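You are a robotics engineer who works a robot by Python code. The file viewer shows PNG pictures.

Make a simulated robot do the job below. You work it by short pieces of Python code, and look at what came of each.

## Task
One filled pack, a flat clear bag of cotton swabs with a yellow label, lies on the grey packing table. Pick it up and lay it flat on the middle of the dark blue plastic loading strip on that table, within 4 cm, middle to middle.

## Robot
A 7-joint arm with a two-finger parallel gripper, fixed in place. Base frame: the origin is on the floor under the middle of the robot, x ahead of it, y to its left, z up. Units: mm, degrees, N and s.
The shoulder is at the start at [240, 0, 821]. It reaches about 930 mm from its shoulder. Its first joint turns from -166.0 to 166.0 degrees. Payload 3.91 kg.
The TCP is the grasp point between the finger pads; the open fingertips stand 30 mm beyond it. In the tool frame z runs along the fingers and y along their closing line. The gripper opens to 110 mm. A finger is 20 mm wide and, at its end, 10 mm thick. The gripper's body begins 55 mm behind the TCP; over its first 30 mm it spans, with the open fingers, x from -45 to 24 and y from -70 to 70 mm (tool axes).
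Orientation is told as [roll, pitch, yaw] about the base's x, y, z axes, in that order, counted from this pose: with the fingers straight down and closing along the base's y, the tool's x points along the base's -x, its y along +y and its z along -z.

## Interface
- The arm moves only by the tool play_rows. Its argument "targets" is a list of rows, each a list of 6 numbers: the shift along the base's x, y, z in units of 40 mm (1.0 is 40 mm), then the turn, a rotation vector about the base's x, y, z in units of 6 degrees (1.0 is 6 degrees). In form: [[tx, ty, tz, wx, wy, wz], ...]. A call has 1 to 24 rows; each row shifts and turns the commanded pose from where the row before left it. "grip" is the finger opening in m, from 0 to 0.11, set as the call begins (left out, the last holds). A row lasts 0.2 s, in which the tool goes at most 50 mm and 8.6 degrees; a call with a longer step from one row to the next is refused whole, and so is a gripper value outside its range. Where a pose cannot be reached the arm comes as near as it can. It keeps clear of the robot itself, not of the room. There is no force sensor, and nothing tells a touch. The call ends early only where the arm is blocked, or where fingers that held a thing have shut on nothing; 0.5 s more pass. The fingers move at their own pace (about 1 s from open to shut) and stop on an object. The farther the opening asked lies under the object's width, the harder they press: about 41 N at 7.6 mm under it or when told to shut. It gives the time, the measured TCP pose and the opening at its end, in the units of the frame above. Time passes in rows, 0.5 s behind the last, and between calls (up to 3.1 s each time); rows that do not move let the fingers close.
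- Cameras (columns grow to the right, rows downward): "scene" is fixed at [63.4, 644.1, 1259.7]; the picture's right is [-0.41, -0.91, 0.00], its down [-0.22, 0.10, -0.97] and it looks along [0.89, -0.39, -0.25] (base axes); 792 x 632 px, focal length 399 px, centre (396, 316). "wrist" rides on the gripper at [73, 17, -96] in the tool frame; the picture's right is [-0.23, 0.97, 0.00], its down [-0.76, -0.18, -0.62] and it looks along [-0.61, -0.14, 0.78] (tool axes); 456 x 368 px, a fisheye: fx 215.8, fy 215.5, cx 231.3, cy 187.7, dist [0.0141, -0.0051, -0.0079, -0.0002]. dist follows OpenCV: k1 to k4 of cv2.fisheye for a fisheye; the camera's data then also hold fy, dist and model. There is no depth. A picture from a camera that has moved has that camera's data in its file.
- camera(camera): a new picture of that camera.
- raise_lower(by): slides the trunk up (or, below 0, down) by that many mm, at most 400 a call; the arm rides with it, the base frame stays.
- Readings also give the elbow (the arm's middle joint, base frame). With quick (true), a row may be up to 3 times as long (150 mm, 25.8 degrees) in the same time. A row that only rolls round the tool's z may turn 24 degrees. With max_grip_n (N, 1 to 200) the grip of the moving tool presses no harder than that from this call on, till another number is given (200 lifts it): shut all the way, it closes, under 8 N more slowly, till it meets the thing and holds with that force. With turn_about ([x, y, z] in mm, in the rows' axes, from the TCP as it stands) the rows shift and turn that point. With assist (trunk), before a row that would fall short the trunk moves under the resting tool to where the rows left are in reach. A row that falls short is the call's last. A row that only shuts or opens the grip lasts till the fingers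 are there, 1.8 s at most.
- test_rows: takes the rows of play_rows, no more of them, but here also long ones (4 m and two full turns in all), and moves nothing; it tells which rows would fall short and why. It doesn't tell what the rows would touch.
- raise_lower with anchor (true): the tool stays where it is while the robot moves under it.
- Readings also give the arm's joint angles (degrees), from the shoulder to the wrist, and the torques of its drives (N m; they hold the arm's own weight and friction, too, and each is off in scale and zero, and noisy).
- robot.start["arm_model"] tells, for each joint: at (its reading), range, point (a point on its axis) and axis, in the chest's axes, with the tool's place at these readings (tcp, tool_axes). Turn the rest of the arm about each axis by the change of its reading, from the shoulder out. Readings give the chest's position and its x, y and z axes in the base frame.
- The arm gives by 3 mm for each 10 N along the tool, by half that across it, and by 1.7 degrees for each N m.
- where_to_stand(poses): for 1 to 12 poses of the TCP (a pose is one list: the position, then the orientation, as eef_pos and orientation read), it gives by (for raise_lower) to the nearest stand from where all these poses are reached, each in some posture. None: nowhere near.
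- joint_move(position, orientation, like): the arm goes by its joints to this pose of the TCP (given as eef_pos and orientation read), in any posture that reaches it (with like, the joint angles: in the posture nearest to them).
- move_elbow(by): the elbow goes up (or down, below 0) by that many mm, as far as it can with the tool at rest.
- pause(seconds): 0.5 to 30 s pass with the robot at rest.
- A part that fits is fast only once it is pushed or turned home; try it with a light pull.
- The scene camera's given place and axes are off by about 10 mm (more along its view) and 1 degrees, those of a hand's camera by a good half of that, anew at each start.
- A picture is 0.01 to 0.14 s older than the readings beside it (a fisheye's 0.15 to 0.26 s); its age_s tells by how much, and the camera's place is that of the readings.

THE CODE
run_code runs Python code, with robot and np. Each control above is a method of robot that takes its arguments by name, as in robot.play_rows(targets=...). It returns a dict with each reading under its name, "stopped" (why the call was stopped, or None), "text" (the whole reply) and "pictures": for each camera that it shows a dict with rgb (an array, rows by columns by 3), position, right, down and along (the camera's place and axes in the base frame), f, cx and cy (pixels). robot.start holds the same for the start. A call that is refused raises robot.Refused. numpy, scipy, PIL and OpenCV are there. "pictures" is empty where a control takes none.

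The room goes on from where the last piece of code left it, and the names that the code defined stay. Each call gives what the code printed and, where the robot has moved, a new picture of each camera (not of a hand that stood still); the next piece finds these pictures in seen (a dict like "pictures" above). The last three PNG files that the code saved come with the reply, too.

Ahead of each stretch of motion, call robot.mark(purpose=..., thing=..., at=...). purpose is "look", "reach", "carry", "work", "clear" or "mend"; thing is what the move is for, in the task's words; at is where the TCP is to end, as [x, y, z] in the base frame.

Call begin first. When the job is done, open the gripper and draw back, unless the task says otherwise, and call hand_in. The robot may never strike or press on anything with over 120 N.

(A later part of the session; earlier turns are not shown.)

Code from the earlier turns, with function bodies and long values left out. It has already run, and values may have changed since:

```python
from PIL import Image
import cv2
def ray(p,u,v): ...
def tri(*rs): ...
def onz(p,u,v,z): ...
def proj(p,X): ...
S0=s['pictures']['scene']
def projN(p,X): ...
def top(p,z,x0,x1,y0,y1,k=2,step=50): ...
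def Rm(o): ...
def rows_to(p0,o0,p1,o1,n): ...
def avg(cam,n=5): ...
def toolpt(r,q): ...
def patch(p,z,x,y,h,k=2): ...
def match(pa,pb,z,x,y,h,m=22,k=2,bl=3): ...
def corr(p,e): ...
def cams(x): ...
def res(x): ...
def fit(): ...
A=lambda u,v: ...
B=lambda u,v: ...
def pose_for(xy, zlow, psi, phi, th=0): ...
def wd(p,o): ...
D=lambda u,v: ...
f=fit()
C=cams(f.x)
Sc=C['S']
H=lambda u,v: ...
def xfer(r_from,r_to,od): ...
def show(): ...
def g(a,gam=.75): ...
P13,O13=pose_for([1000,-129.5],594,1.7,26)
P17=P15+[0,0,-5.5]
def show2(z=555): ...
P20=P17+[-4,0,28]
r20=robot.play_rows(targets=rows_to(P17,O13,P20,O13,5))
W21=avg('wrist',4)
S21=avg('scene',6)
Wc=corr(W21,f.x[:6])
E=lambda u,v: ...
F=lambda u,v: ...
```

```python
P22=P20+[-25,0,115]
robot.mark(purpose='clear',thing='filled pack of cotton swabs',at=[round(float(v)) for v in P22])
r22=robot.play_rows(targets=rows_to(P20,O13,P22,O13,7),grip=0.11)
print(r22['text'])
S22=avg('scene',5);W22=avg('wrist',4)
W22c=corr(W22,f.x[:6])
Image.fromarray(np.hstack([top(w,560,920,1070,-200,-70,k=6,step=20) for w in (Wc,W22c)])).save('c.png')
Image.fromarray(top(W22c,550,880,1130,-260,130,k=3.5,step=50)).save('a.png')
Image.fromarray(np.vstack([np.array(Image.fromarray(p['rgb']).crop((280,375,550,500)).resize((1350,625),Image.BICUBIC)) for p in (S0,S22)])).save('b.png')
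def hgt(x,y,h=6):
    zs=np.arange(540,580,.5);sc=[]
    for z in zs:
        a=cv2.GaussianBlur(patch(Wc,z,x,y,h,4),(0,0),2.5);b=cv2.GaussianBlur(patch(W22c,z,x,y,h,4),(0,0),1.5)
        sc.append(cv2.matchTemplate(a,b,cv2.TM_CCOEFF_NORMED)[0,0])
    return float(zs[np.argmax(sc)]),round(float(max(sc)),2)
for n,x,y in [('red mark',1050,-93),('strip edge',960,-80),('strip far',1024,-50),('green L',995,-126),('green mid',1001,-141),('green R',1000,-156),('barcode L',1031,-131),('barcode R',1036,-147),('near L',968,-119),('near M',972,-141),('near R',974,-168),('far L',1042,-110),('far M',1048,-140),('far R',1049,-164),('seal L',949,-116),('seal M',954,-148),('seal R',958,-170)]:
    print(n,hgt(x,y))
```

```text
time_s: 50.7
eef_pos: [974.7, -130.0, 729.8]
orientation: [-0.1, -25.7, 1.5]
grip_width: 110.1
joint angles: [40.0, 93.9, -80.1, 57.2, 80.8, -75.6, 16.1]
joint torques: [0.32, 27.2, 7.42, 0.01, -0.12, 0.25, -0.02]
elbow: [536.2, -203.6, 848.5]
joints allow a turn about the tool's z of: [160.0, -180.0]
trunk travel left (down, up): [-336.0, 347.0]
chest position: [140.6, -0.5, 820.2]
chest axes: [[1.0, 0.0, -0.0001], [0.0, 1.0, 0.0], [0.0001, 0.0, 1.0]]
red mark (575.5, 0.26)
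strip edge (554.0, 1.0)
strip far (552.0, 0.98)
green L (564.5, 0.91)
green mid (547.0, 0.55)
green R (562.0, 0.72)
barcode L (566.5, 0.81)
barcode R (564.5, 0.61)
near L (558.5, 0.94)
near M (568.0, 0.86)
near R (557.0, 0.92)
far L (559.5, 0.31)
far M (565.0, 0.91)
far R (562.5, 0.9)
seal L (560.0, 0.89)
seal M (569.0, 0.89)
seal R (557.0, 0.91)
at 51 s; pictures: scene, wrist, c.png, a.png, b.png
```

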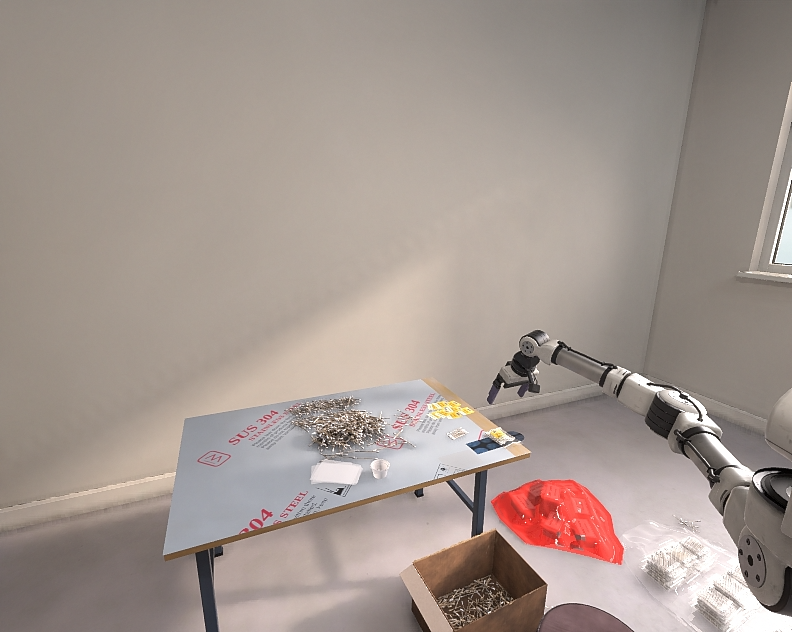

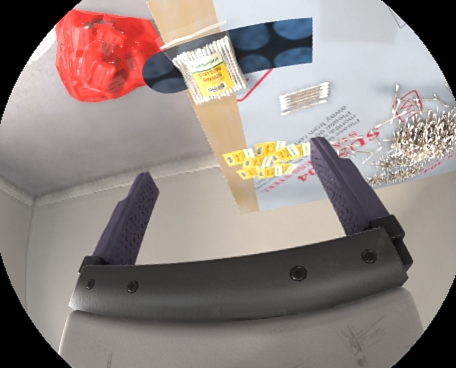

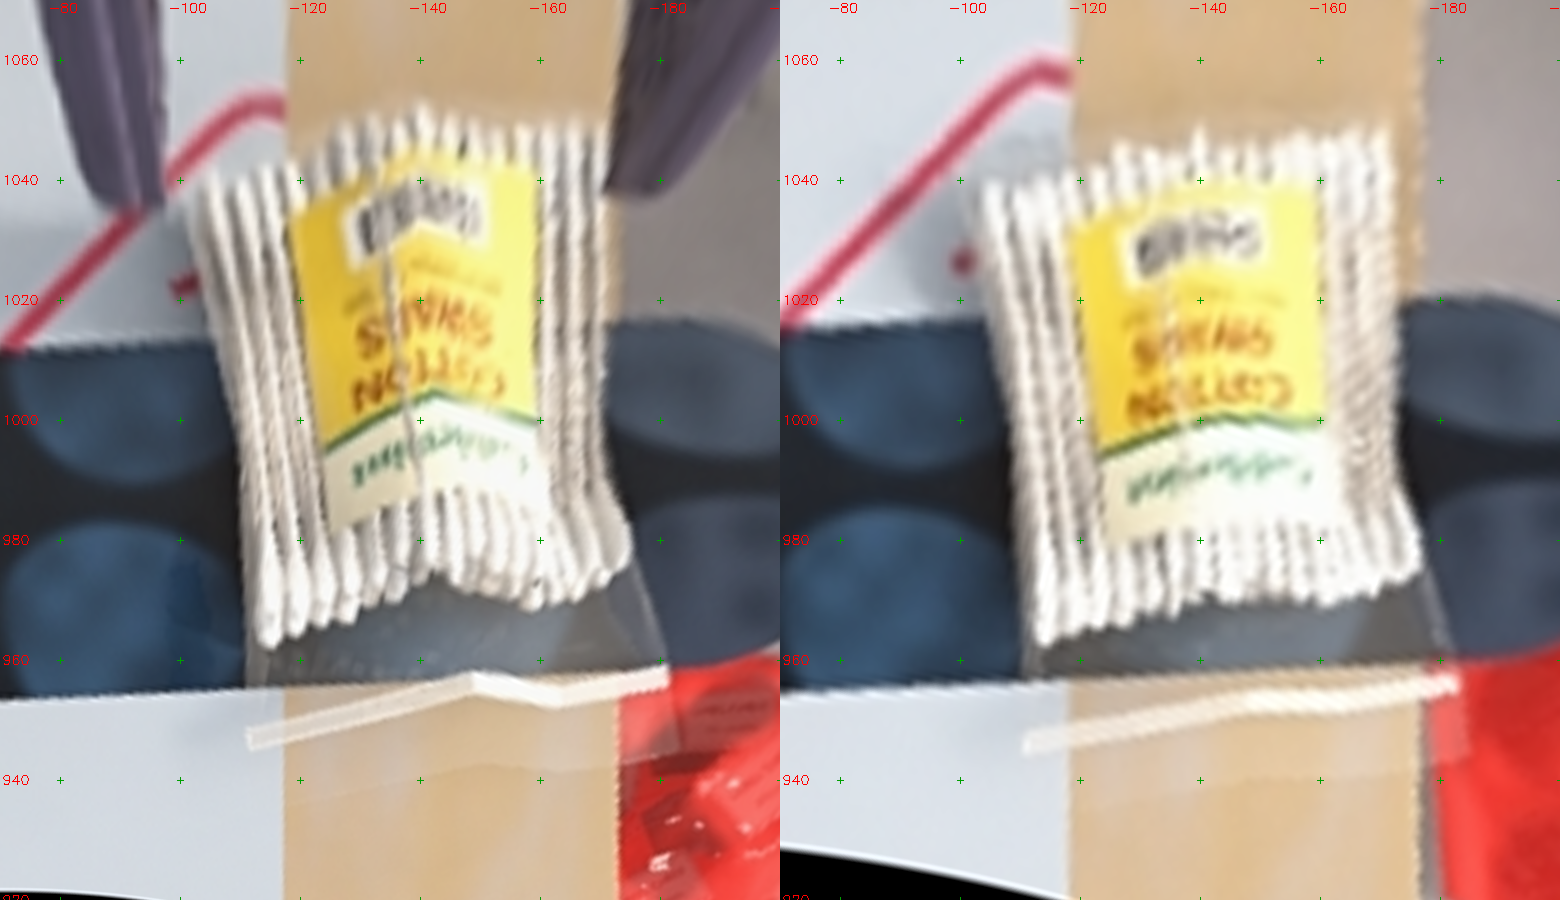

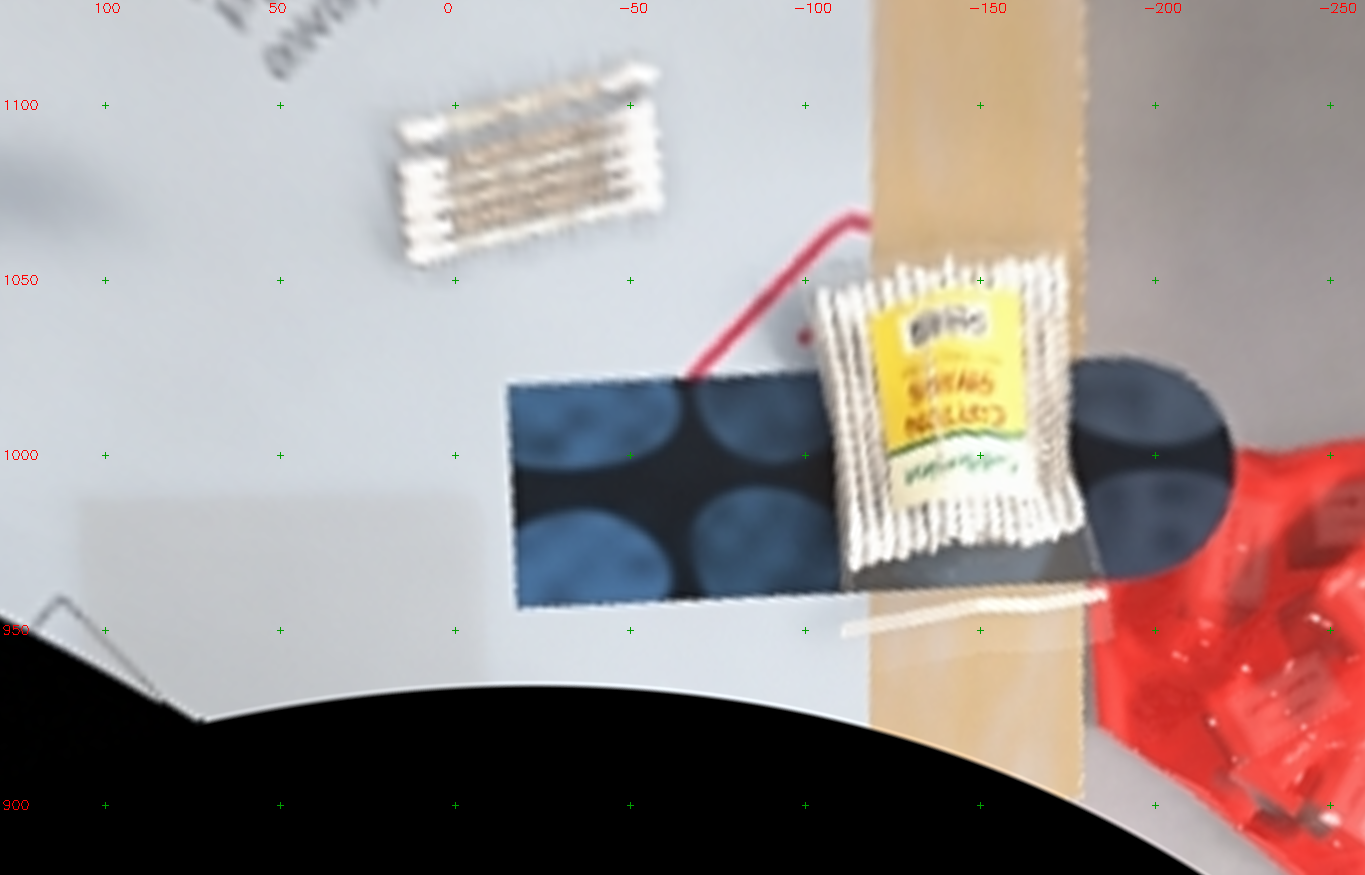

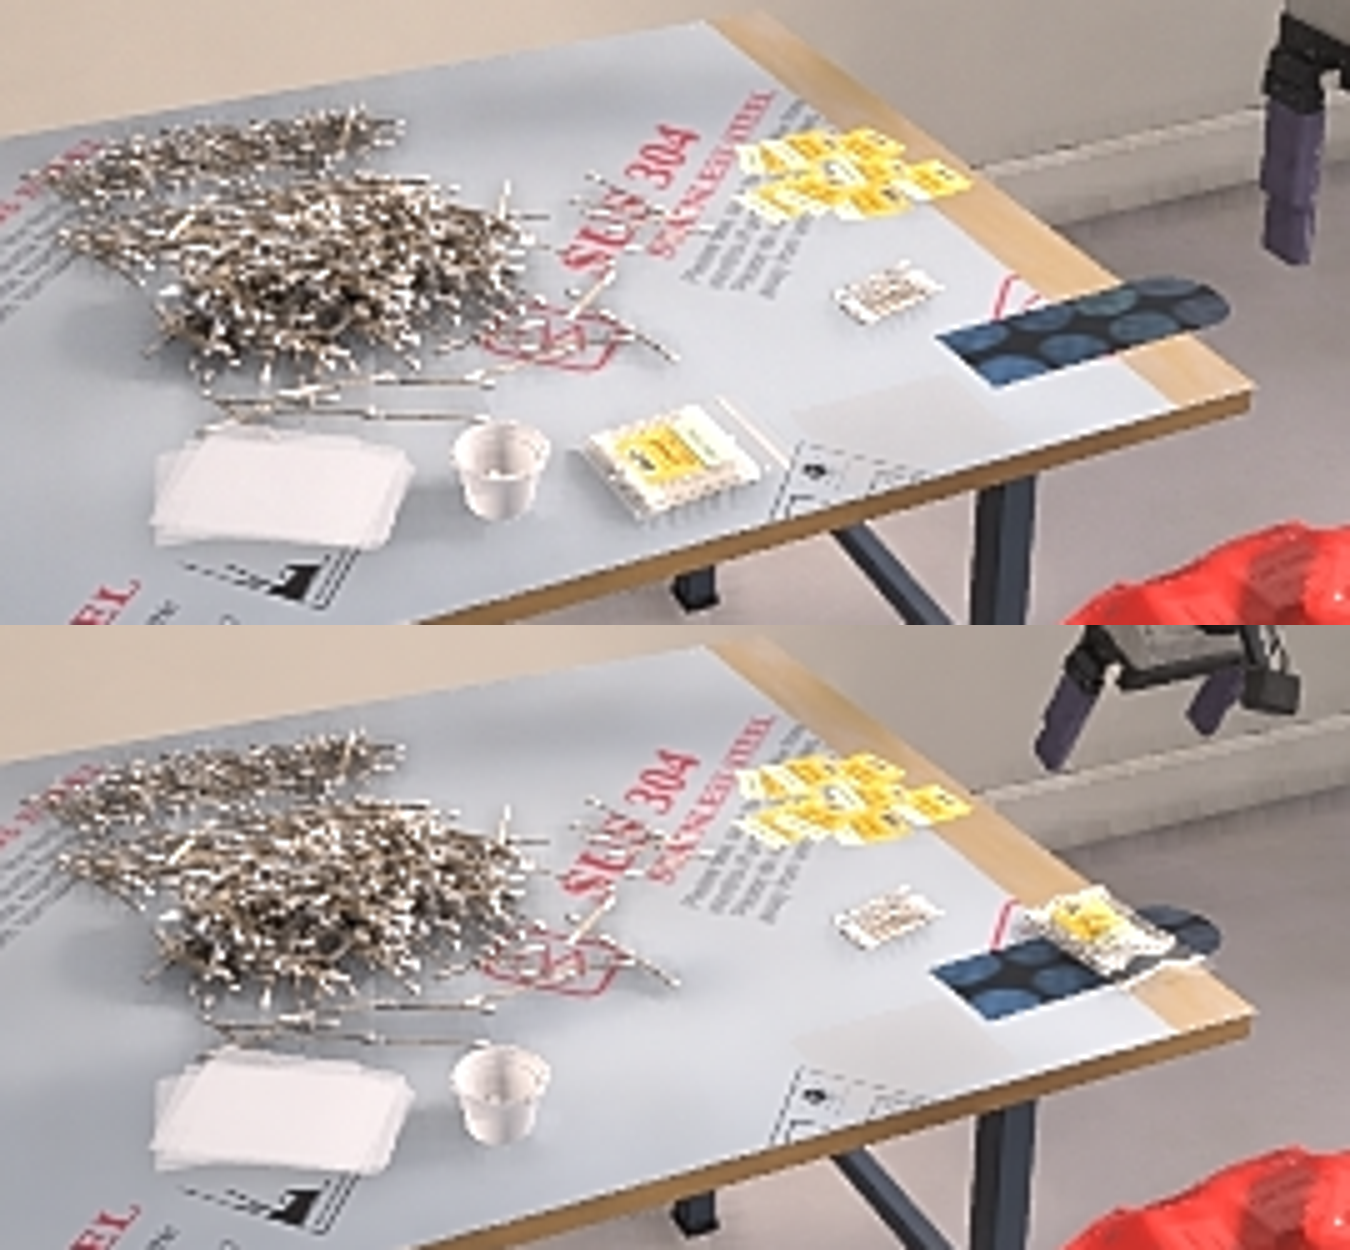

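Request:
hand_in()

```text
Handed in.
```

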